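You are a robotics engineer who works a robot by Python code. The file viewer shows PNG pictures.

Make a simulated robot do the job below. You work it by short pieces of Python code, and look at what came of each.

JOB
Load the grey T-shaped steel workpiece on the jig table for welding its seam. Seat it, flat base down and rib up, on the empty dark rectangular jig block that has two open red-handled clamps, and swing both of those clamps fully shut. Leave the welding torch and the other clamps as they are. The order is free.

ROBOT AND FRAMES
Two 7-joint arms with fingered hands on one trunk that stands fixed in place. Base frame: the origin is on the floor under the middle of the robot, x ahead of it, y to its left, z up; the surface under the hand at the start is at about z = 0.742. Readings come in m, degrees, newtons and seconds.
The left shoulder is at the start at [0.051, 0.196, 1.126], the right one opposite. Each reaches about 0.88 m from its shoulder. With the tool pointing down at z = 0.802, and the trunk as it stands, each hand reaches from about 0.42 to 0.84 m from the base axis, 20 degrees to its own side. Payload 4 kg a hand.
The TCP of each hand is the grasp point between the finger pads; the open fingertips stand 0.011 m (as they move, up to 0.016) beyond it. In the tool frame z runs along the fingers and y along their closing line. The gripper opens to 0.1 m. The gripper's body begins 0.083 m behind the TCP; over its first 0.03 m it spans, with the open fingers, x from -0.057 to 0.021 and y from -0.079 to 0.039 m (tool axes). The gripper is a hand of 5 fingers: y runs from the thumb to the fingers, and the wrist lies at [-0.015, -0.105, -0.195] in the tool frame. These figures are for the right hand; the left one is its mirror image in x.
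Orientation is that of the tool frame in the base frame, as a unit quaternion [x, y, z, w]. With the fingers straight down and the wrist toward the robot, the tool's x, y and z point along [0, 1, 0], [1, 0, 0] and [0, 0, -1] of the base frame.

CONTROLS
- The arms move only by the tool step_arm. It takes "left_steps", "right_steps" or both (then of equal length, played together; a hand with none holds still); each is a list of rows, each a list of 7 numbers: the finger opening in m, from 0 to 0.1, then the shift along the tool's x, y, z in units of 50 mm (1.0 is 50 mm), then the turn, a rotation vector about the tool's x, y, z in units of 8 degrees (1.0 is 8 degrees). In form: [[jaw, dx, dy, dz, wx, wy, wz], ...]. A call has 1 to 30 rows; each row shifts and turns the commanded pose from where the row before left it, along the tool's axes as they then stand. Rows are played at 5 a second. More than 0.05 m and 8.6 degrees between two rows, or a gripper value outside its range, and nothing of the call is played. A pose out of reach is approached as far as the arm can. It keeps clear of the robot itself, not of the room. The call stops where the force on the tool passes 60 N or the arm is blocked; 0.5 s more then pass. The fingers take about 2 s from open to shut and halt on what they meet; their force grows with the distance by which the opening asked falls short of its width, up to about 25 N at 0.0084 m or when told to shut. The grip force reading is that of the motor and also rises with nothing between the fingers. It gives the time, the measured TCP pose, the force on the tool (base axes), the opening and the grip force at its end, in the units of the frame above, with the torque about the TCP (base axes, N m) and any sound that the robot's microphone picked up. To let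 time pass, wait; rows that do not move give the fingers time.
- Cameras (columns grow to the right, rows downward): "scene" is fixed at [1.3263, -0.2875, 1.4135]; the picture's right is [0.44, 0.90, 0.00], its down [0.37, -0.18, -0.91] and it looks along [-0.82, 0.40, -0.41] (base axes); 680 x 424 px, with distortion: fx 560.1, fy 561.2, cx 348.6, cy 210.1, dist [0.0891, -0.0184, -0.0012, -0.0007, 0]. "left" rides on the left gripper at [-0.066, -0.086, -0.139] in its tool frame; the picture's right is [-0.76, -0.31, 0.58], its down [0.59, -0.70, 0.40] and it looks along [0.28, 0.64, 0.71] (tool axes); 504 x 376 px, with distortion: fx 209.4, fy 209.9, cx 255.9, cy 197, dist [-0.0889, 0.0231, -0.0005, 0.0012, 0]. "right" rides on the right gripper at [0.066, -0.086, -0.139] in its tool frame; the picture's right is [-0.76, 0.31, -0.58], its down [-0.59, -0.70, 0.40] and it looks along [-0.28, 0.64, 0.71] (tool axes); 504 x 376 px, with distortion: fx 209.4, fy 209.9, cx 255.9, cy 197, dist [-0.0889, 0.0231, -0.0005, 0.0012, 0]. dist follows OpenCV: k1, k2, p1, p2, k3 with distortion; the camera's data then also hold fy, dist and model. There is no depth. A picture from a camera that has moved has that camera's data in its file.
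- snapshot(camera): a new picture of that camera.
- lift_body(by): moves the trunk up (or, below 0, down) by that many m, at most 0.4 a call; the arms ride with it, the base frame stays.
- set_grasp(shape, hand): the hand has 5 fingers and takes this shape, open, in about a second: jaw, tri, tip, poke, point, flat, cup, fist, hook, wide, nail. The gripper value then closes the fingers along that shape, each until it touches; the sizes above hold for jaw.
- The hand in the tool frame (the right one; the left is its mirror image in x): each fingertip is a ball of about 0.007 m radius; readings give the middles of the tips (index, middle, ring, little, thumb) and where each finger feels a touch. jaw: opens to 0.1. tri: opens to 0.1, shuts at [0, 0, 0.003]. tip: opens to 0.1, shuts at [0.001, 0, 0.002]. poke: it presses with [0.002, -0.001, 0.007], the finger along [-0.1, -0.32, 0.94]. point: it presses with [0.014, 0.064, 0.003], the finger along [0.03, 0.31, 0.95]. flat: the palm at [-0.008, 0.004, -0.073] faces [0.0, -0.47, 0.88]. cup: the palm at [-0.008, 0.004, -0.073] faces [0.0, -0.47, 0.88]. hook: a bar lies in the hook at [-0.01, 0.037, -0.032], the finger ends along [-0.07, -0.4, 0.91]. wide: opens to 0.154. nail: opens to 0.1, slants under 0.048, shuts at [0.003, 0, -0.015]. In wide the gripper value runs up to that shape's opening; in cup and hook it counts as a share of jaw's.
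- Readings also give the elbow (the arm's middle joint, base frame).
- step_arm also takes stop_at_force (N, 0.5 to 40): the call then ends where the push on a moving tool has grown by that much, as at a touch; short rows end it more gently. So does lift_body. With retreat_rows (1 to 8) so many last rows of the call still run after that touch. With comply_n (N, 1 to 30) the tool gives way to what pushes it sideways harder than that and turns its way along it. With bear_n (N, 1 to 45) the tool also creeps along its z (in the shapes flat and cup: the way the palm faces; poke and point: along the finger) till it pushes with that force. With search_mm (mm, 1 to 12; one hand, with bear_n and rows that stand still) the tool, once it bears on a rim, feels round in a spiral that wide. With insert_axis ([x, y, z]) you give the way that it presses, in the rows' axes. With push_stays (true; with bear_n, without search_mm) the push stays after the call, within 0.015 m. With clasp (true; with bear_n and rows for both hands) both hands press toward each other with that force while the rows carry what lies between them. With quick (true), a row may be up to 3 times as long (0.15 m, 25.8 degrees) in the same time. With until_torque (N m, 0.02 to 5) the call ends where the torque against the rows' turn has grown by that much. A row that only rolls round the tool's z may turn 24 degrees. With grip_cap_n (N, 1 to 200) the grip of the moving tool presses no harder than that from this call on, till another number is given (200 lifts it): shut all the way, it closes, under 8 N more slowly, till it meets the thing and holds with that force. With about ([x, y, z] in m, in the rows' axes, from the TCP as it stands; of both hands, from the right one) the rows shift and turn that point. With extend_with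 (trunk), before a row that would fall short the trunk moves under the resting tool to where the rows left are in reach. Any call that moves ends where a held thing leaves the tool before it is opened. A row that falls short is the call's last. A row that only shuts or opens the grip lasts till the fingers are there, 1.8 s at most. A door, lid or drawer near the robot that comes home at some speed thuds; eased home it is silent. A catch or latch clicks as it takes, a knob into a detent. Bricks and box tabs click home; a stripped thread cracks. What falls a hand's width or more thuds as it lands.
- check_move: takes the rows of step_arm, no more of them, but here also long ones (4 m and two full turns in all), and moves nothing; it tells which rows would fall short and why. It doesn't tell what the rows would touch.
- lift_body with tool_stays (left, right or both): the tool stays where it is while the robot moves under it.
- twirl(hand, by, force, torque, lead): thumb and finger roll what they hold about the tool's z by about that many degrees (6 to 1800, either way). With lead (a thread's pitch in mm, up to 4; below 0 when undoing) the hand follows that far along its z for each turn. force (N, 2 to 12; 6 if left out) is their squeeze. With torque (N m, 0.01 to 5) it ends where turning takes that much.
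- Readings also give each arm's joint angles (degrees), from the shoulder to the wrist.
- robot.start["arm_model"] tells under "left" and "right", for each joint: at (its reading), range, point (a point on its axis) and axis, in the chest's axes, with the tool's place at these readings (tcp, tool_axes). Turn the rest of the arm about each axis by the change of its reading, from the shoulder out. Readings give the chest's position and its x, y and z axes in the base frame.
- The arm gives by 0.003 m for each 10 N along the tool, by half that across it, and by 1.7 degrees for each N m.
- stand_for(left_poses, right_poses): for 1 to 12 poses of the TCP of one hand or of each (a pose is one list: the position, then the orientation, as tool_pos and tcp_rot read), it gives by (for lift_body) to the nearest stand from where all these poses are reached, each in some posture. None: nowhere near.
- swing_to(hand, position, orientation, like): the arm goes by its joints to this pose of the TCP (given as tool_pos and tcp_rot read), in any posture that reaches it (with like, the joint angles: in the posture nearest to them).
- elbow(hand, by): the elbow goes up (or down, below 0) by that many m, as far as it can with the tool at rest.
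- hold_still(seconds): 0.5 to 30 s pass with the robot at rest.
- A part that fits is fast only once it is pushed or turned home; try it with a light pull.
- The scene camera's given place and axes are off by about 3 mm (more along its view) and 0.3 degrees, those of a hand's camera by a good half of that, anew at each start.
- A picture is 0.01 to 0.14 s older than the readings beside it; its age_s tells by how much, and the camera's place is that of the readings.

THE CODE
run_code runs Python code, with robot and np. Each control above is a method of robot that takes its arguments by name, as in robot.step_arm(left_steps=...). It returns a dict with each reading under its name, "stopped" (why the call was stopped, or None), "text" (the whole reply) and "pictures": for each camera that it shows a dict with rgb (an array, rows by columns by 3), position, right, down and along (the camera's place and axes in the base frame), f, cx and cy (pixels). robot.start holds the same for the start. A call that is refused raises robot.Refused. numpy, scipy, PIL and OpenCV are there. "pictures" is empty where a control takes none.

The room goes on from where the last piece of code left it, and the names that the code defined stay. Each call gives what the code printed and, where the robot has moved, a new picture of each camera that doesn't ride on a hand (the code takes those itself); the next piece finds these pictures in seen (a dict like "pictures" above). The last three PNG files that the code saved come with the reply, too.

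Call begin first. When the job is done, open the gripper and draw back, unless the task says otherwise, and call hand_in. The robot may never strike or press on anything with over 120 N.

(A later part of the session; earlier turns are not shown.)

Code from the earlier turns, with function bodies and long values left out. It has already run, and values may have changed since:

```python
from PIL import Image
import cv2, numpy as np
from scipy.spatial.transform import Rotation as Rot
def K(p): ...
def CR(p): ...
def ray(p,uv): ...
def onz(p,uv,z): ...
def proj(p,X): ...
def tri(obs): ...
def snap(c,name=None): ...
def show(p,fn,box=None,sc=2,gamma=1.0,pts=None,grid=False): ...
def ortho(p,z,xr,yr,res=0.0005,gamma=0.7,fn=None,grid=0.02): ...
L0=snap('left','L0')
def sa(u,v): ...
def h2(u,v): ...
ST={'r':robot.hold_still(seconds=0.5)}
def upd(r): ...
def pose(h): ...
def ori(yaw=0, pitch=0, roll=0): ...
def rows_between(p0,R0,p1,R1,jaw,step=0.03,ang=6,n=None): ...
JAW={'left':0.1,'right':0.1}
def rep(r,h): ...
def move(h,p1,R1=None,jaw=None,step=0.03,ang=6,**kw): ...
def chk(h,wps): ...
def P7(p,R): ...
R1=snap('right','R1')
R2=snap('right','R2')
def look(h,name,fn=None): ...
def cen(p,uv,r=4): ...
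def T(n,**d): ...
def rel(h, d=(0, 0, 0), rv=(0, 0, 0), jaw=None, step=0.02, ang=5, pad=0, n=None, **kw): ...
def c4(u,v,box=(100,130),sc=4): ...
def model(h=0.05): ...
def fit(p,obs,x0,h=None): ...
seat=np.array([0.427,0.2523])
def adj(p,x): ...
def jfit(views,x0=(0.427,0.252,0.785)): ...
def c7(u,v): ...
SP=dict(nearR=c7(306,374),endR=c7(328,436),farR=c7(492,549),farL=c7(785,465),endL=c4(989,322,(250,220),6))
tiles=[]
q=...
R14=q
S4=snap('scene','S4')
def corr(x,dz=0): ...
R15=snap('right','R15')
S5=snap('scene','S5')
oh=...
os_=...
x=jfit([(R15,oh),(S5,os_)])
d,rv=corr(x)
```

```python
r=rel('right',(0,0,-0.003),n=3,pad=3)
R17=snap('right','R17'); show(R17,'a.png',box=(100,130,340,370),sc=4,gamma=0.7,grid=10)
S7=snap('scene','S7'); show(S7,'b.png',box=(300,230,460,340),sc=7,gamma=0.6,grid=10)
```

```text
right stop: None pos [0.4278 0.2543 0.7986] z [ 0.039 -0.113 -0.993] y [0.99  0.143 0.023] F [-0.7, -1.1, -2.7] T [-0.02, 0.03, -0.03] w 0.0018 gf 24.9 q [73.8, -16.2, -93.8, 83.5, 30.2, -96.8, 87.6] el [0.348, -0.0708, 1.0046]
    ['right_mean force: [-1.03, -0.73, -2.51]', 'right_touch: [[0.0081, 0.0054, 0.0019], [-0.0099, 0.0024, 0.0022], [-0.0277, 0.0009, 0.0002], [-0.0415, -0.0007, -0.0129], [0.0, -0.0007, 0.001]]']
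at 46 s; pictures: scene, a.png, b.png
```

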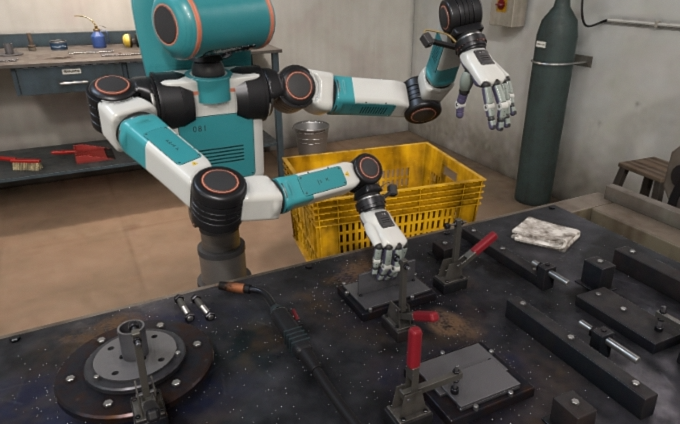

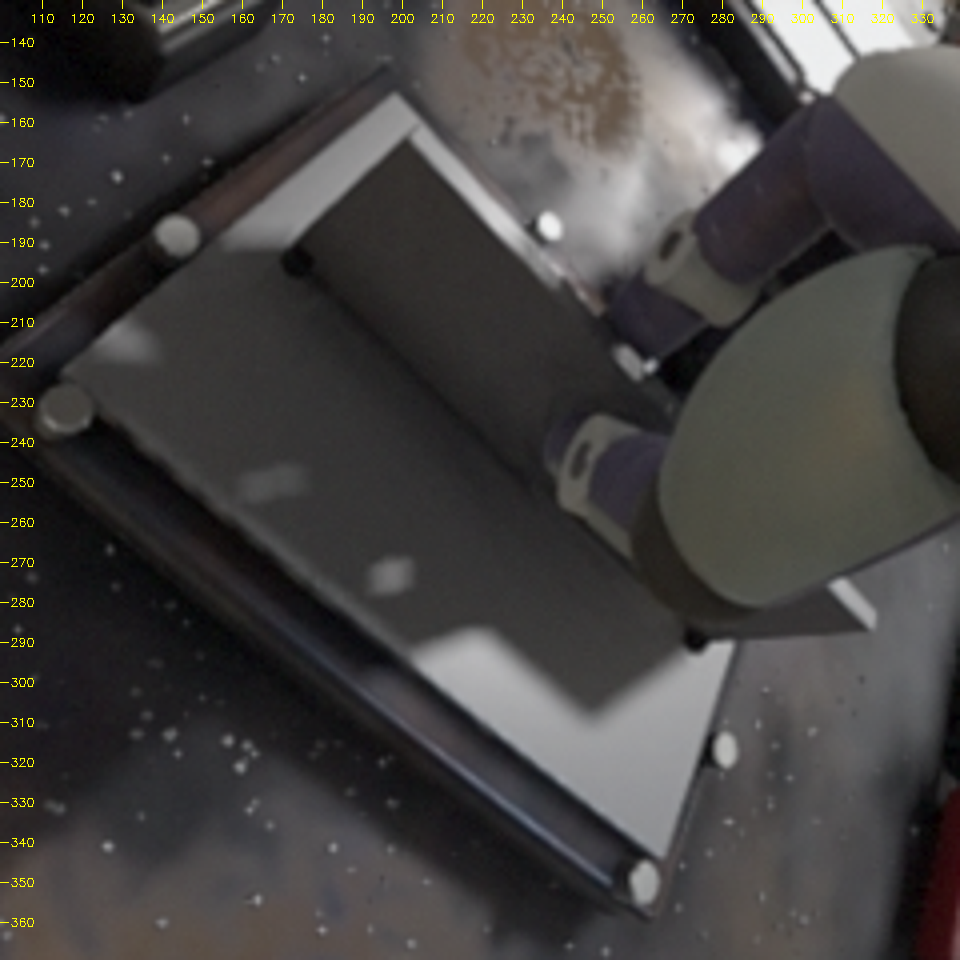

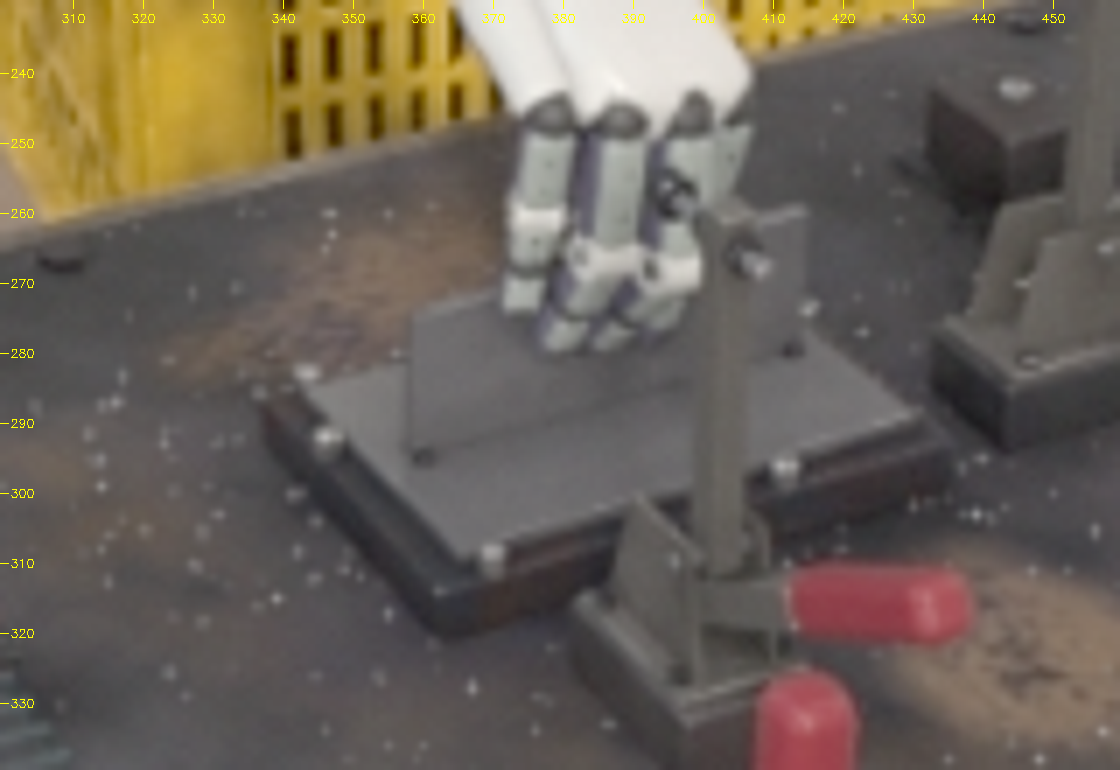

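```python
r=rel('right',(0,0,-0.001),n=1,pad=2)
r=upd(robot.step_arm(right_steps=[[w,0,0,0,0,0,0] for w in (0.01,0.02,0.03,0.04,0.04)])); JAW['right']=0.04; rep(r,'right')
r=rel('right',(0,0,0.06),step=0.01,pad=2)
R18=snap('right','R18'); show(R18,'a.png',gamma=0.7)
r=move('right',(0.44,0.20,0.97),ori(0))
R19=look('right','R19'); ortho(R19,0.769,(0.34,0.54),(0.12,0.39),res=0.0003,fn='c.png',grid=0.02)
S8=snap('scene','S8'); show(S8,'b.png',box=(300,230,460,340),sc=7,gamma=0.6,grid=10)
```

```text
right stop: None pos [0.4278 0.2543 0.7984] z [ 0.04  -0.112 -0.993] y [0.989 0.143 0.024] F [0.7, -1.7, 1.6] T [-0.01, -0.03, -0.02] w 0.0019 gf 24.6 q [73.7, -16.3, -93.8, 83.4, 30.1, -96.8, 87.6] el [0.3489, -0.0711, 1.0023]
    ['right_mean force: [0.64, -0.8, 0.5]', 'right_touch: [[0.0076, 0.005, 0.0018], [-0.0107, 0.0035, 0.0016], [-0.0267, 0.001, -0.0002], [-0.0424, -0.0009, -0.013], [0.0002, -0.0002, 0.0012]]']
right stop: None pos [0.4274 0.2545 0.7988] z [ 0.039 -0.113 -0.993] y [0.99  0.143 0.023] F [0.8, -0.7, 0.0] T [0.03, 0.0, -0.02] w 0.0409 gf 0.0 q [73.7, -16.2, -93.7, 83.6, 30.1, -96.9, 87.5] el [0.349, -0.0712, 1.0018]
right stop: None pos [0.4299 0.2534 0.8555] z [ 0.039 -0.113 -0.993] y [0.99  0.143 0.023] F [-0.2, 0.3, -0.6] T [0.0, -0.01, 0.03] w 0.0409 gf 0.0 q [77.5, -16.4, -88.1, 86.6, 33.0, -102.1, 85.0] el [0.3561, -0.0717, 1.0274]
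    ['right_mean force: [0.06, 0.15, 0.12]']
right stop: None pos [0.4392 0.2009 0.9696] z [-0.004 -0.001 -1.   ] y [ 1.     0.003 -0.004] F [1.3, 0.9, -0.5] T [-0.02, 0.0, 0.02] w 0.041 gf 0.0 q [102.0, -6.2, -89.0, 98.7, 60.2, -98.3, 102.3] el [0.3859, -0.1268, 1.168]
at 54 s; pictures: scene, a.png, c.png, b.png
```

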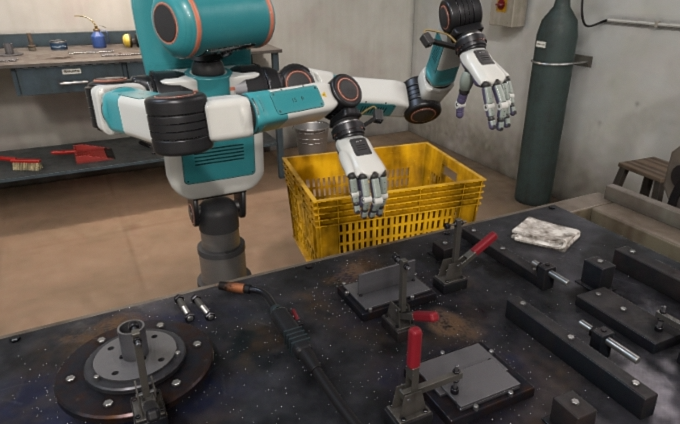

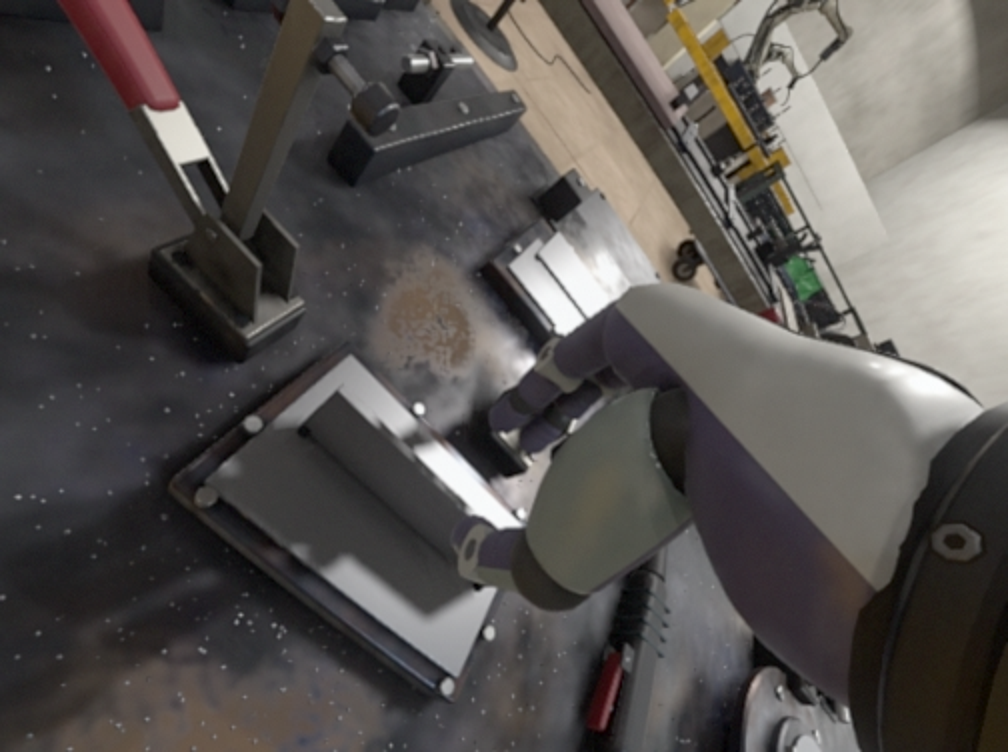

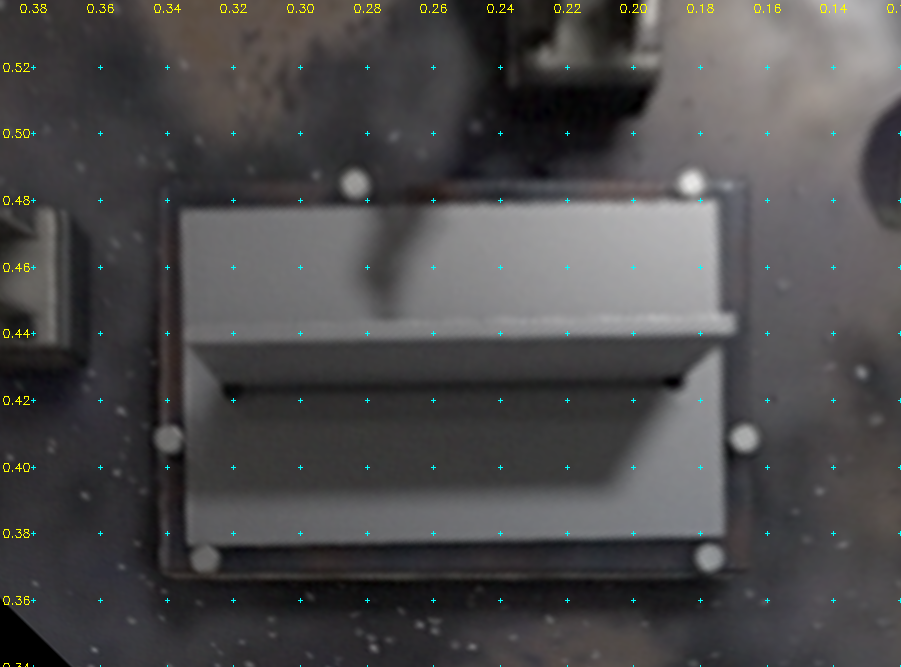

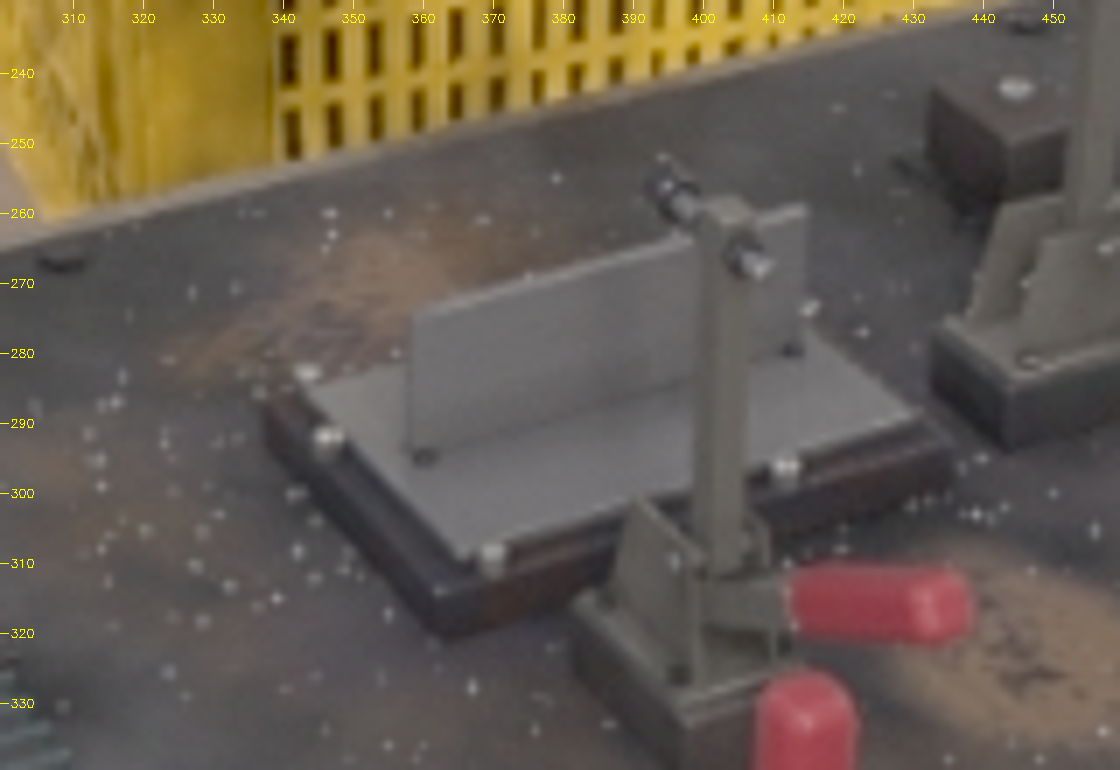

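```python
def plane(p,o,a,b,ar,br,res=0.0004,gamma=0.6,grid=0.02):
    A=np.arange(ar[0],ar[1],res);B=np.arange(br[1],br[0],-res)
    BB,AA=np.meshgrid(B,A,indexing='ij')
    P=np.array(o)+AA.reshape(-1,1)*np.array(a)+BB.reshape(-1,1)*np.array(b)
    Xc=(P-p['position'])@CR(p)
    x=Xc[:,0]/Xc[:,2];y=Xc[:,1]/Xc[:,2];r2=x*x+y*y;k1,k2,p1,p2,k3=p['dist']
    f=1+k1*r2+k2*r2*r2
    u=p['f']*(x*f+2*p1*x*y+p2*(r2+2*x*x))+p['cx'];v=p['fy']*(y*f+p1*(r2+2*y*y)+2*p2*x*y)+p['cy']
    u[Xc[:,2]<0.01]=-99
    im=(255*(p['rgb']/255.)**gamma).astype(np.uint8)
    im=cv2.remap(im,u.reshape(AA.shape).astype(np.float32),v.reshape(AA.shape).astype(np.float32),cv2.INTER_CUBIC)
    for ga in np.arange(np.ceil(ar[0]/grid)*grid,ar[1],grid):
        c=int(round((ga-ar[0])/res)); cv2.putText(im,'%.2f'%ga,(c-14,12),0,.4,(255,255,0),1)
        for gb in np.arange(np.ceil(br[0]/grid)*grid,br[1],grid):
            r=int(round((br[1]-gb)/res)); cv2.drawMarker(im,(c,r),(0,255,255),cv2.MARKER_CROSS,5,1); cv2.putText(im,'%.2f'%gb,(2,r+4),0,.4,(255,255,0),1)
    return im
SC=x[12:18].copy(); print(SC)
def sadj(p): return adj(p,SC)
print(T('h3 tip',R0=(469,328),R1=(514,131),R2=(591,144),R3=(579,213),L0=(771,80)))
Sa=sadj(S8)
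a=plane(Sa,(0.455,0,0),(0,1,0),(0,0,1),(0.32,0.54),(0.72,0.96))
b=plane(Sa,(0.757,0,0),(0,1,0),(0,0,1),(0.03,0.25),(0.72,0.96))
Image.fromarray(np.hstack([a,b])).save('a.png')
a=plane(R1,(0,0.212,0),(1,0,0),(0,0,1),(0.47,0.69),(0.72,0.96))
b=plane(R2,(0,0.212,0),(1,0,0),(0,0,1),(0.47,0.69),(0.72,0.96))
Image.fromarray(np.hstack([a,b])).save('b.png')
a=plane(R18,(0.455,0,0),(0,1,0),(0,0,1),(0.32,0.54),(0.72,0.96))
b=plane(L0,(0.455,0,0),(0,1,0),(0,0,1),(0.32,0.54),(0.72,0.96))
Image.fromarray(np.hstack([a,b])).save('c.png')
```

```text
[-0.0041  0.0028 -0.0004  0.0022  0.0084 -0.0047]
h3 tip [0.7575 0.1059 0.9196] [-0.2 -0.1  0.6 -0.   0.1 -0.1  0.2 -0.2  0.   0.8]
[0.7575 0.1059 0.9196]
at 54 s; pictures: a.png, b.png, c.png
```

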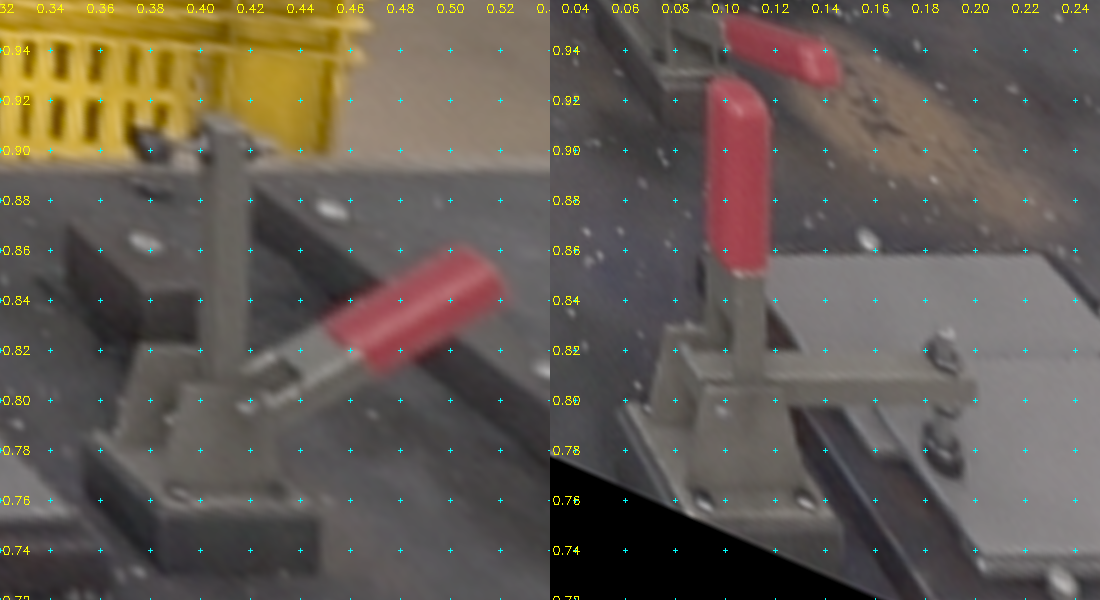

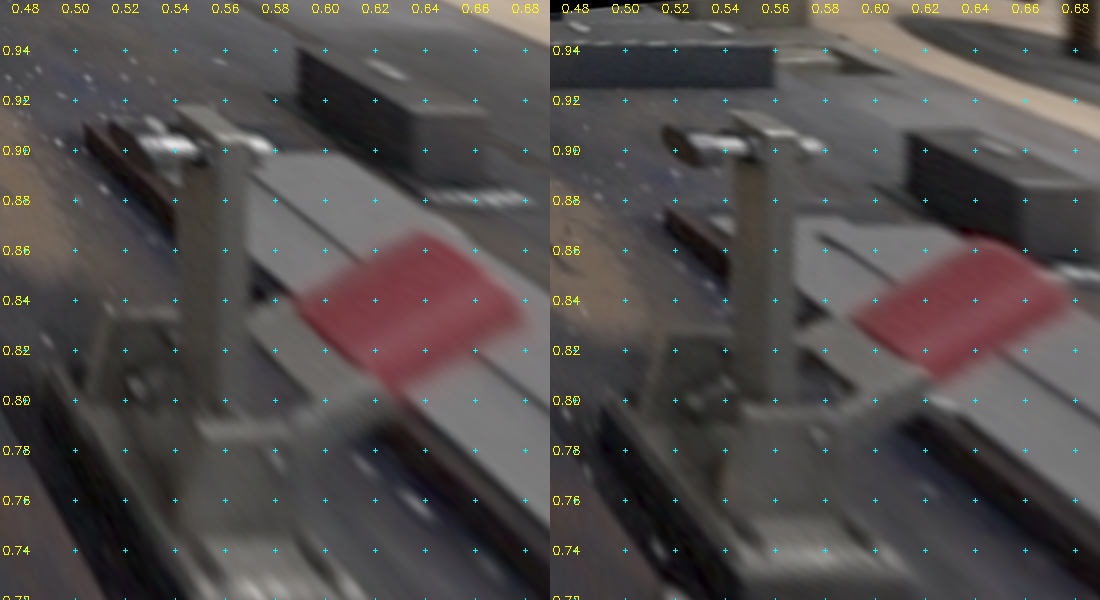

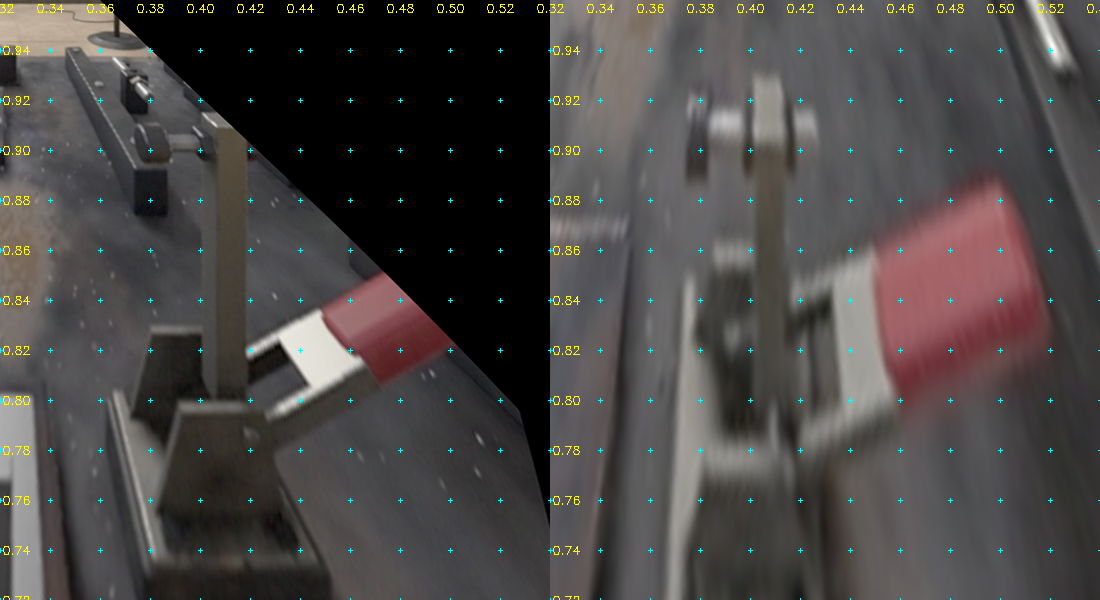

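```python
move('right',(0.48,-0.02,0.98),ori(60))
ZV=0.787
CL={1:dict(piv=np.array([0.540,0.2125,ZV]),out=np.array([1.,0,0]),yaw=-90),2:dict(piv=np.array([0.4555,0.395,ZV]),out=np.array([0,1.,0]),yaw=0)}
def hp(c,th,r=0.115,back=0):
    C=CL[c];t=np.radians(th);e=C['out']*np.cos(t)+np.array([0,0,np.sin(t)]);tn=-C['out']*np.sin(t)+np.array([0,0,np.cos(t)])
    return C['piv']+r*e-back*tn
def hR(c,lean):
    # lean>0: wrist leans outward (toward the open handle)
    C=CL[c];ax=np.cross([0,0,1.],C['out'])
    return Rot.from_rotvec(ax*np.radians(lean))*ori(C['yaw'])
for l0,l1 in((30,-15),(15,-15),(0,0)):
    print('lean',l0,l1)
    chk('left',[(hp(2,30)+[0,0,0.1],hR(2,l0)),(hp(2,30),hR(2,l0)),(hp(2,60),hR(2,(l0+l1)/2)),(hp(2,92),hR(2,l1))])
    chk('left',[(hp(1,30)+[0,0.05,0.14],hR(1,l0)),(hp(1,30),hR(1,l0)),(hp(1,60),hR(1,(l0+l1)/2)),(hp(1,92),hR(1,l1))])
r=upd(robot.set_grasp(shape='tip',hand='left')); print(r['left_fingertips'])
look('right','R20','a.png');
```

```text
right stop: None pos [ 0.48   -0.0206  0.9806] z [ 0.002  0.001 -1.   ] y [0.5   0.866 0.002] F [0.6, -0.4, 0.2] T [0.01, 0.0, 0.01] w 0.041 gf 0.0 q [97.6, 43.9, -82.9, 116.7, 85.6, -60.7, 15.0] el [0.3188, -0.4126, 1.1349]
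lean 30 -15
9 every row is in reach
left fingertips at the last pose, as now bent (base frame): [[0.51, 0.385, 0.9], [0.512, 0.402, 0.901], [0.513, 0.418, 0.909], [0.508, 0.427, 0.933], [0.397, 0.391, 0.899]]
11 left hand would fall short: row 5, 6, 7, 8 (row 5: joint 6 at its end (1 is at the shoulder); short by 0.051 m and 15.0 degrees; another posture of the arm reaches the last pose; with extend_with the robot looks for a place from which the rows are in reach)
left fingertips at the last pose, as now bent (base frame): [[0.53, 0.157, 0.9], [0.547, 0.155, 0.901], [0.563, 0.154, 0.909], [0.572, 0.159, 0.933], [0.536, 0.27, 0.899]]
lean 15 -15
7 every row is in reach
left fingertips at the last pose, as now bent (base frame): [[0.51, 0.385, 0.9], [0.512, 0.402, 0.901], [0.513, 0.418, 0.909], [0.508, 0.427, 0.933], [0.397, 0.391, 0.899]]
9 left hand would fall short: row 5, 6, 7 (row 5: the arm is stretched; short by 0.015 m and 4.0 degrees; another posture of the arm reaches the last pose; with extend_with the robot looks for a place from which the rows are in reach)
left fingertips at the last pose, as now bent (base frame): [[0.53, 0.157, 0.9], [0.547, 0.155, 0.901], [0.563, 0.154, 0.909], [0.572, 0.159, 0.933], [0.536, 0.27, 0.899]]
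lean 0 0
7 every row is in reach
left fingertips at the last pose, as now bent (base frame): [[0.51, 0.385, 0.902], [0.512, 0.402, 0.898], [0.513, 0.419, 0.902], [0.508, 0.434, 0.923], [0.397, 0.391, 0.899]]
9 every row is in reach
left fingertips at the last pose, as now bent (base frame): [[0.53, 0.157, 0.901], [0.547, 0.155, 0.898], [0.564, 0.154, 0.902], [0.579, 0.159, 0.923], [0.536, 0.27, 0.899]]
[[-0.0017, 0.0544, 0.0003], [0.0095, -0.0095, -0.0264], [0.0231, -0.0158, -0.0376], [0.0353, -0.0134, -0.0403], [-0.0001, -0.0575, 0.0028]]
at 58 s; pictures: scene, a.png
```

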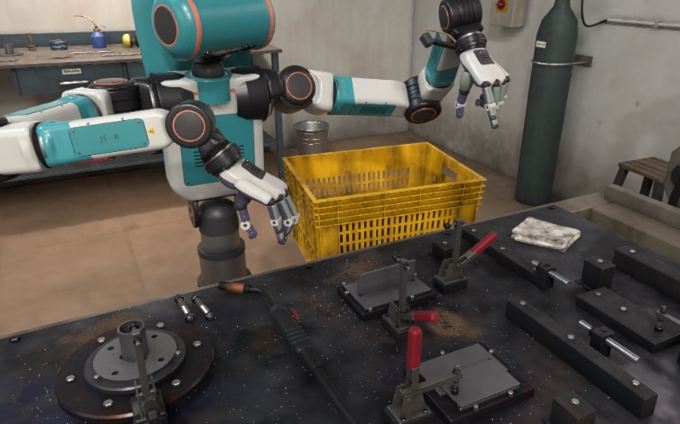

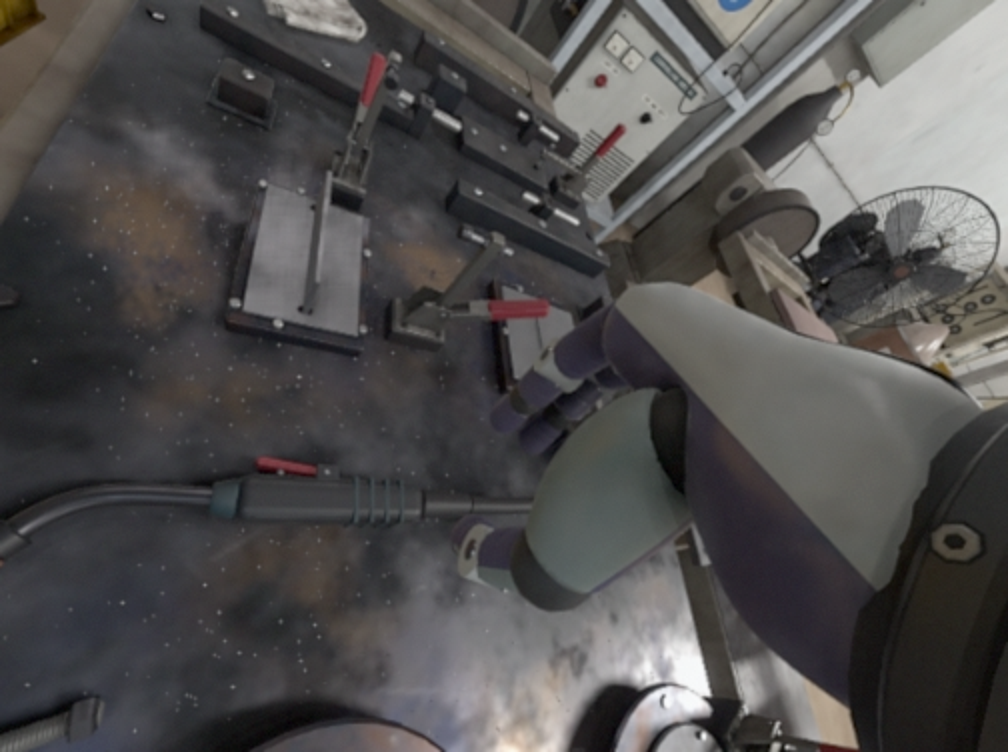

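```python
g2=hp(2,30,0.119); R=hR(2,20)
zt=R.as_matrix()[:,2]
move('left',g2-0.12*zt,R,jaw=0.055)
move('left',g2-0.05*zt,R,step=0.015)
L1=look('left','L1'); show(L1,'a.png',gamma=0.7,pts=[hp(2,30,r) for r in (0,0.07,0.119,0.137)])
print(ST['r']['left_fingertips'])
S9=snap('scene','S9'); show(sadj(S9),'b.png',box=(400,150,560,300),sc=6,gamma=0.6,pts=[hp(2,30,r) for r in (0,0.07,0.119,0.137)])
```

```text
left stop: None pos [0.4568 0.539  0.9585] z [ 0.002 -0.345 -0.938] y [ 1.    -0.005  0.004] F [0.1, -0.2, 0.2] T [0.05, 0.03, 0.0] w 0.0463 gf 0.0 q [18.3, 58.0, 31.5, 87.5, 77.1, -94.6, -5.5] el [0.1116, 0.4948, 0.9649]
left stop: None pos [0.454  0.5143 0.8934] z [-0.006 -0.338 -0.941] y [ 1.     0.004 -0.008] F [-0.2, -0.2, 0.7] T [-0.01, 0.0, -0.01] w 0.0584 gf 0.2 q [11.2, 51.1, 33.1, 92.8, 72.7, -90.3, -5.9] el [0.0956, 0.4716, 0.9247]
[[-0.0004, 0.034, 0.0043], [0.0095, -0.0122, -0.0321], [0.0226, -0.0168, -0.0406], [0.0337, -0.0169, -0.0481], [0.0003, -0.0354, 0.0029]]
at 62 s; pictures: scene, a.png, b.png
```

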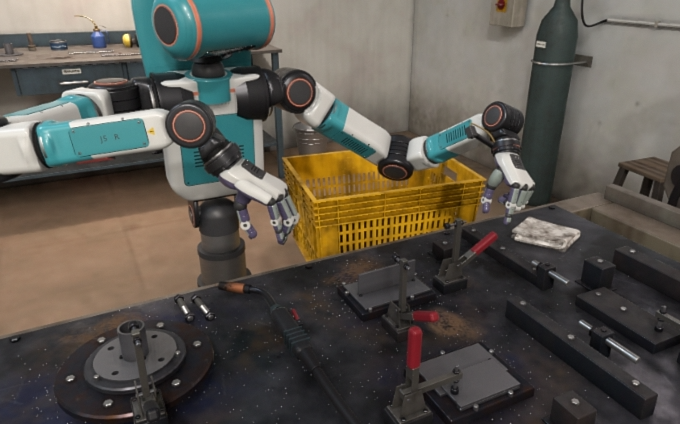

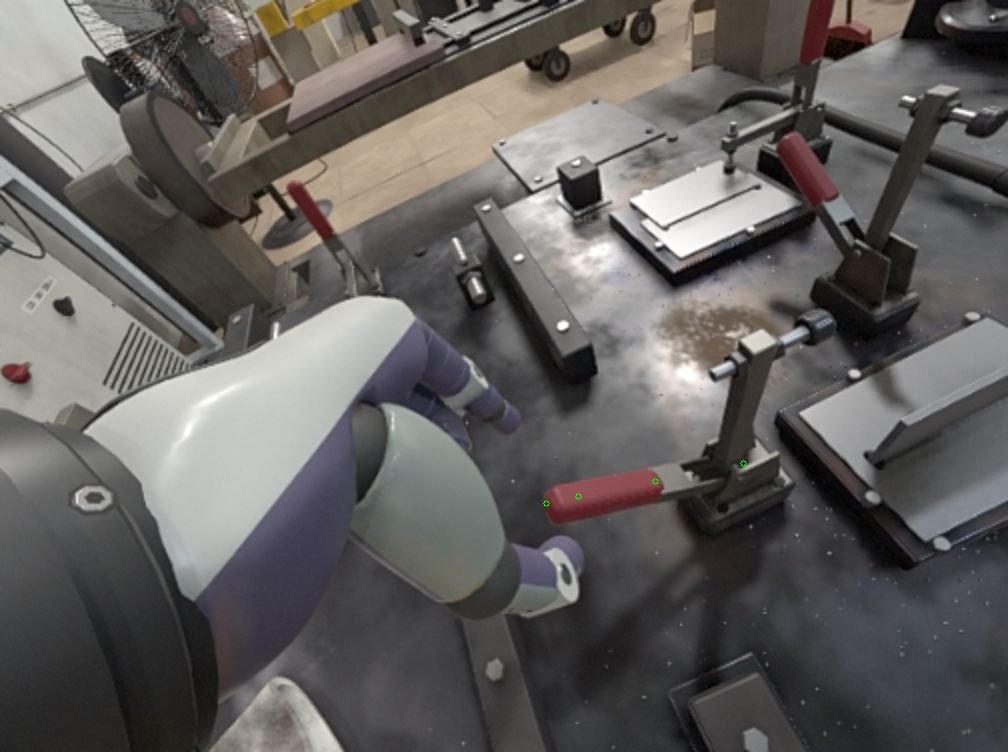

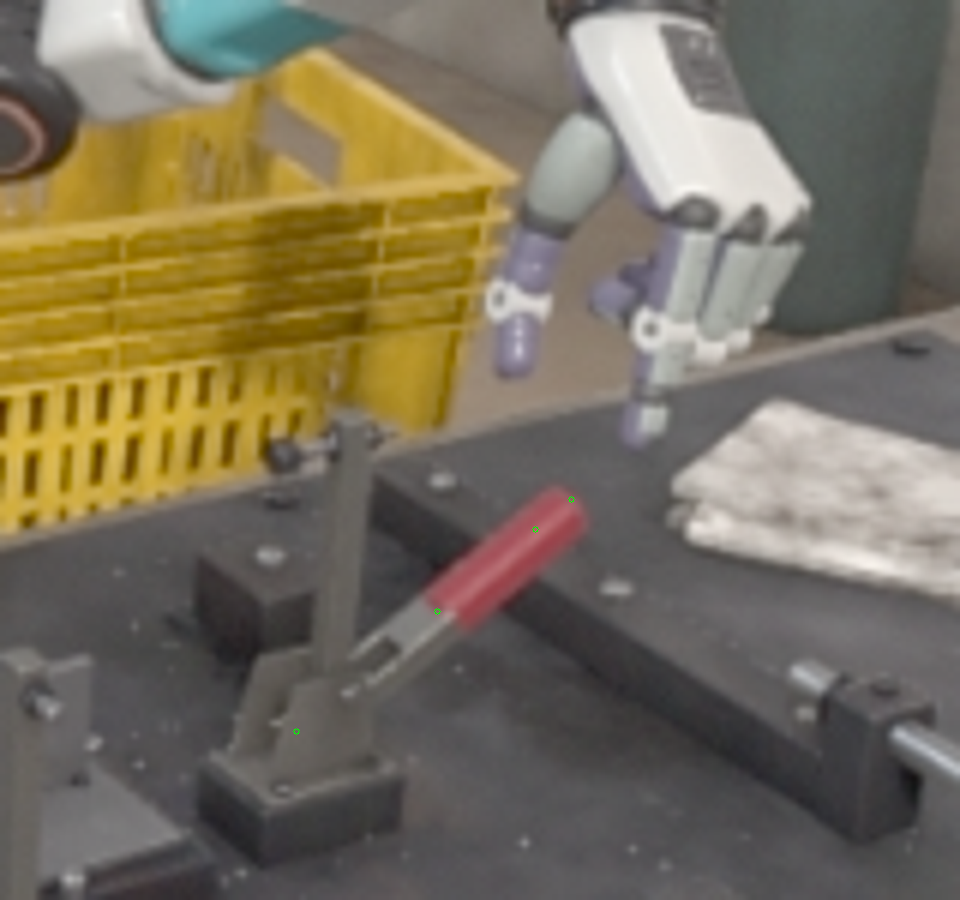

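```python
r=upd(robot.elbow(hand='left',by=0.08)); rep(r,'left')
g2=hp(2,30,0.118,0.001)
p,_=pose('left'); 
r=rel('left',g2-0.002*zt-p,step=0.01,stop_at_force=4,pad=2)
L2=snap('left','L2'); show(L2,'a.png',gamma=0.7,pts=[hp(2,30,r) for r in (0,0.07,0.119,0.137)])
S9=snap('scene','S9'); show(sadj(S9),'b.png',box=(400,150,560,300),sc=6,gamma=0.6)
```

```text
left stop: None pos [0.4541 0.5144 0.8936] z [-0.006 -0.338 -0.941] y [ 1.     0.004 -0.008] F [-0.2, 0.3, 1.0] T [0.0, 0.01, 0.01] w 0.0584 gf 0.2 q [-7.3, 66.7, 29.8, 92.6, 89.7, -70.8, -3.0] el [0.0482, 0.5169, 1.0009]
left stop: None pos [0.4556 0.4983 0.8472] z [-0.006 -0.338 -0.941] y [ 1.     0.004 -0.008] F [0.7, -0.2, -0.1] T [0.0, -0.01, 0.0] w 0.0584 gf 0.1 q [-7.5, 63.0, 25.4, 93.7, 86.4, -66.3, -3.7] el [0.0425, 0.5083, 0.9814]
    ['left_mean force: [0.09, 0.47, -0.17]']
at 66 s; pictures: scene, a.png, b.png
```

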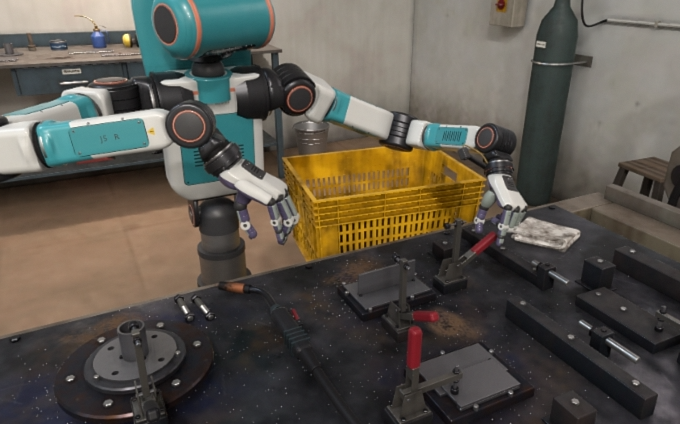

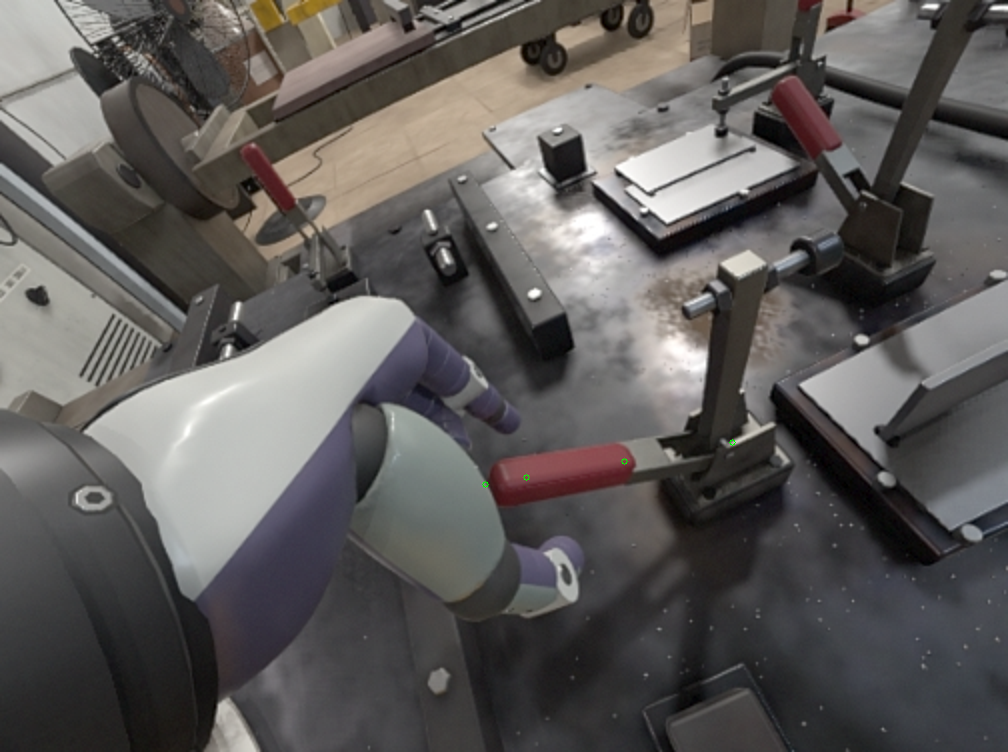

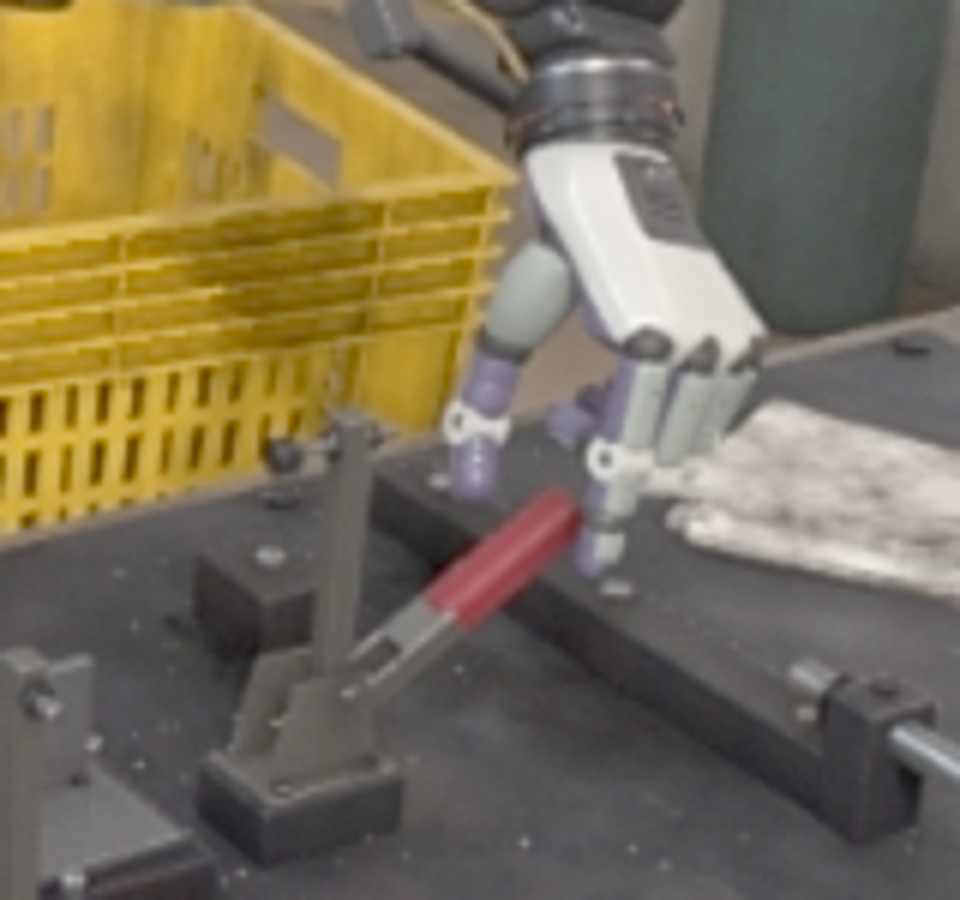

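```python
JAW['left']=0.0
r=upd(robot.step_arm(left_steps=[[w,0,0,0,0,0,0] for w in (0.04,0.03,0.02,0,0,0)])); rep(r,'left'); print(r.get('left_touch'),r['left_fingertips'])
def arc(c,t0,t1,leanf,r=0.118,dth=2.5,h='left',pad=2,**kw):
    n=max(1,int(round(abs(t1-t0)/dth)));ts=np.linspace(t0,t1,n+1);rows=[]
    for a,b in zip(ts[:-1],ts[1:]):
        rows+=rows_between(hp(c,a,r),hR(c,leanf(a)),hp(c,b,r),hR(c,leanf(b)),JAW[h],n=1)
    rows+=[[JAW[h],0,0,0,0,0,0]]*pad
    res=upd(robot.step_arm(**{h+'_steps':rows},**kw)); rep(res,h)
    p,_=pose(h);C=CL[c];v=p-C['piv'];th=np.arctan2(v[2],v@C['out']);F=np.array(res.get(h+'_mean force',res[h+'_wrist_force']))
    e=C['out']*np.cos(th)+[0,0,np.sin(th)];tn=-C['out']*np.sin(th)+[0,0,np.cos(th)]
    print('   theta %.1f r %.4f  Ftan %.1f Frad %.1f'%(np.degrees(th),np.hypot(v[2],v@C['out']),F@tn,F@e),[l for l in res['text'].split('\n') if not l.startswith(('left_','right_','chest','trunk','time')) or 'touch' in l])
    return res
lean2=lambda t:20-(t-30)*0.5
r=arc(2,30,40,lean2,stop_at_force=12)
if not r['stopped']: r=arc(2,40,50,lean2,stop_at_force=12)
L3=snap('left','L3'); show(L3,'a.png',gamma=0.7,pts=[hp(2,50,r) for r in (0,0.07,0.119,0.137)])
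S9=snap('scene','S9'); show(sadj(S9),'b.png',box=(380,150,540,310),sc=6,gamma=0.6)
```

```text
left stop: None pos [0.4554 0.4983 0.8471] z [-0.003 -0.339 -0.941] y [ 1.     0.006 -0.005] F [-0.6, 0.2, -0.6] T [0.01, -0.06, 0.02] w 0.0192 gf 24.8 q [-7.6, 62.9, 25.5, 93.7, 86.4, -66.3, -3.7] el [0.0437, 0.5082, 0.9797]
[[-0.0019, 0.0123, 0.0028], None, None, None, [-0.0013, -0.0057, 0.0003]] [[-0.0014, 0.0145, 0.0029], [0.0084, -0.0156, -0.0458], [0.0241, -0.0199, -0.052], [0.0318, -0.0178, -0.061], [-0.0015, -0.0108, 0.0014]]
left stop: None pos [0.4552 0.4867 0.8626] z [-0.002 -0.253 -0.968] y [ 1.     0.005 -0.004] F [-1.8, 0.5, -1.6] T [0.08, -0.04, 0.03] w 0.0183 gf 24.3 q [-9.9, 64.6, 27.1, 100.3, 80.7, -66.3, 2.3] el [0.0403, 0.5129, 0.9905]
   theta 39.5 r 0.1188  Ftan -1.1 Frad -0.5 ['left_touch: [[-0.001, 0.0113, 0.0029], -, -, -, [-0.0003, -0.0062, 0.0007]]', "left joints allow a turn about the tool's z of: [100.0, -180.0]"]
left stop: None pos [0.4565 0.4719 0.8774] z [ 0.002 -0.173 -0.985] y [1.    0.011 0.   ] F [-3.1, -0.3, -2.2] T [0.07, 0.05, 0.0] w 0.0183 gf 24.8 q [-11.2, 66.0, 27.9, 106.5, 75.2, -66.9, 8.0] el [0.0359, 0.5172, 0.997]
   theta 49.6 r 0.1187  Ftan -0.5 Frad -1.0 ['left_touch: [[-0.0007, 0.0119, 0.0037], -, -, -, [-0.0009, -0.0068, 0.0022]]', "left joints allow a turn about the tool's z of: [170.0, -160.0]"]
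at 72 s; pictures: scene, a.png, b.png
```

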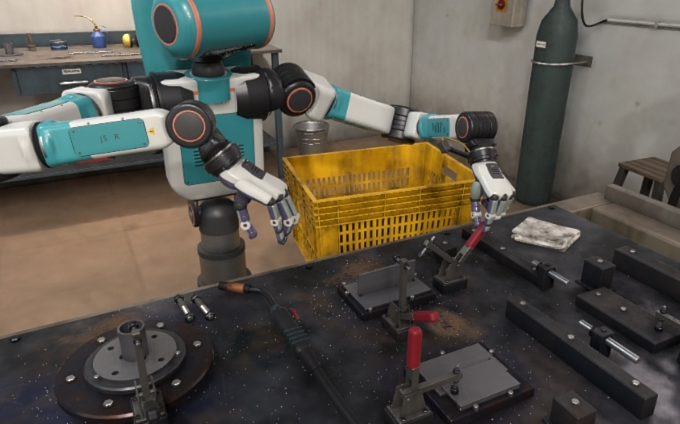

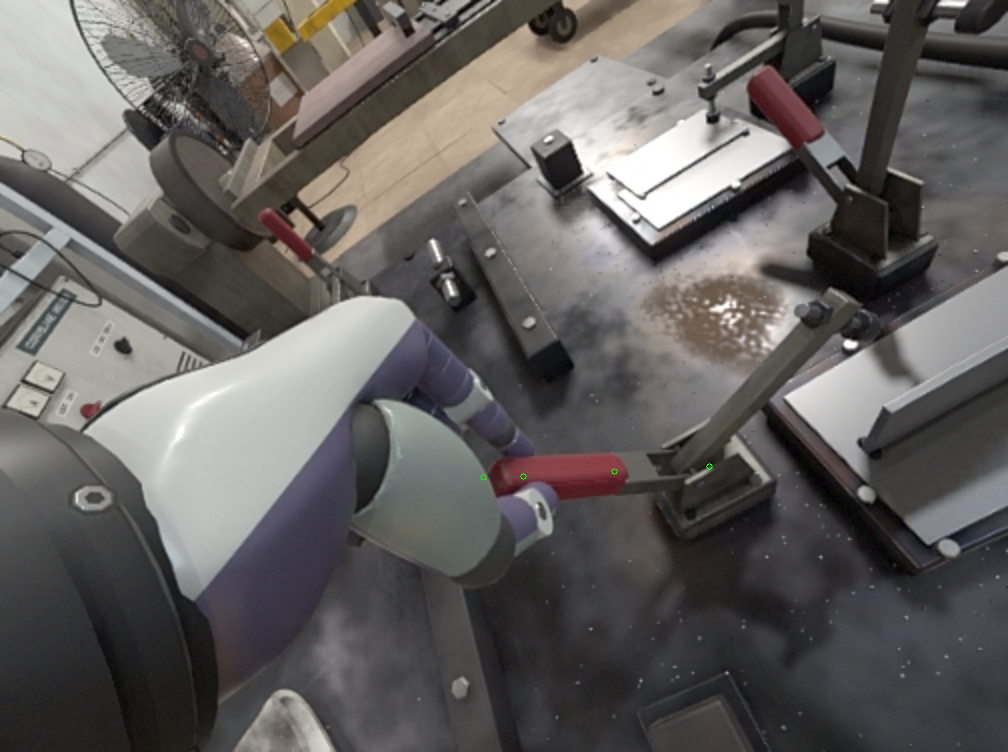

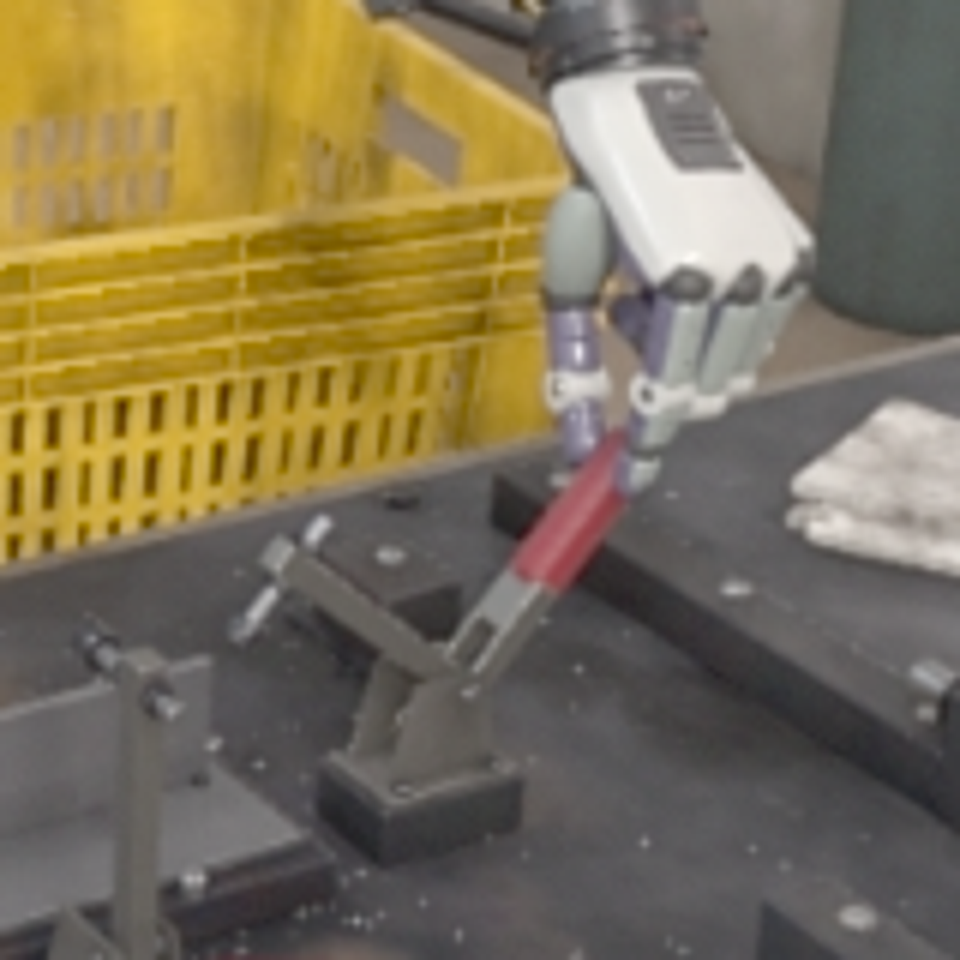

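```python
for a,b in((50,60),(60,70),(70,75),(75,80)):
    r=arc(2,a,b,lean2,stop_at_force=12)
    if r['stopped']: break
L3=snap('left','L3'); show(L3,'a.png',gamma=0.7,pts=[hp(2,b,r) for r in (0,0.07,0.119,0.137)])
S9=snap('scene','S9'); show(sadj(S9),'b.png',box=(380,150,540,310),sc=6,gamma=0.6)
```

```text
left stop: None pos [0.456  0.4562 0.8888] z [-0.005 -0.082 -0.997] y [ 1.     0.007 -0.006] F [-1.1, -1.6, -6.5] T [0.08, 0.01, -0.01] w 0.0184 gf 24.7 q [-11.4, 68.4, 26.8, 112.2, 69.7, -68.1, 13.9] el [0.0423, 0.5215, 1.0103]
   theta 59.0 r 0.1188  Ftan -1.4 Frad -6.7 ['left_touch: [[-0.0012, 0.0108, 0.0028], -, -, -, [-0.0004, -0.0067, 0.0014]]', "left joints allow a turn about the tool's z of: [180.0, -150.0]"]
left stop: None pos [0.4563 0.4376 0.8964] z [-0.007  0.004 -1.   ] y [ 1.     0.006 -0.007] F [-2.8, -1.5, -7.0] T [0.06, -0.02, 0.02] w 0.0178 gf 24.0 q [-11.3, 72.0, 24.1, 117.4, 64.5, -68.7, 20.7] el [0.0473, 0.5272, 1.0254]
   theta 68.7 r 0.1174  Ftan -1.3 Frad -6.1 ['left_touch: [[-0.0012, 0.0105, 0.0027], -, -, -, [-0.0008, -0.0069, 0.0021]]', "left joints allow a turn about the tool's z of: [190.0, -70.0]"]
left stop: None pos [0.4554 0.4277 0.9   ] z [-0.006  0.051 -0.999] y [ 1.     0.007 -0.005] F [-2.9, -0.2, -7.0] T [0.08, -0.01, 0.05] w 0.0178 gf 24.8 q [-10.5, 74.0, 21.9, 120.1, 61.4, -69.3, 24.6] el [0.0544, 0.5287, 1.0355]
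   theta 73.9 r 0.1176  Ftan -1.3 Frad -7.3 ['left_touch: [[-0.001, 0.0111, 0.0027], -, -, -, [-0.001, -0.0068, 0.0018]]', "left joints allow a turn about the tool's z of: [190.0, -70.0]"]
left stop: None pos [0.4562 0.4181 0.902 ] z [ 0.001  0.095 -0.996] y [1.    0.007 0.002] F [-1.6, 0.5, -6.5] T [0.1, 0.02, 0.03] w 0.0178 gf 24.9 q [-9.6, 76.0, 19.4, 122.6, 58.5, -69.6, 28.3] el [0.0581, 0.5317, 1.0507]
   theta 78.6 r 0.1173  Ftan -1.0 Frad -6.1 ['left_touch: [[-0.0008, 0.0113, 0.0027], -, -, -, [-0.0016, -0.0075, 0.0026]]', "left joints allow a turn about the tool's z of: [200.0, -60.0]"]
at 77 s; pictures: scene, a.png, b.png
```

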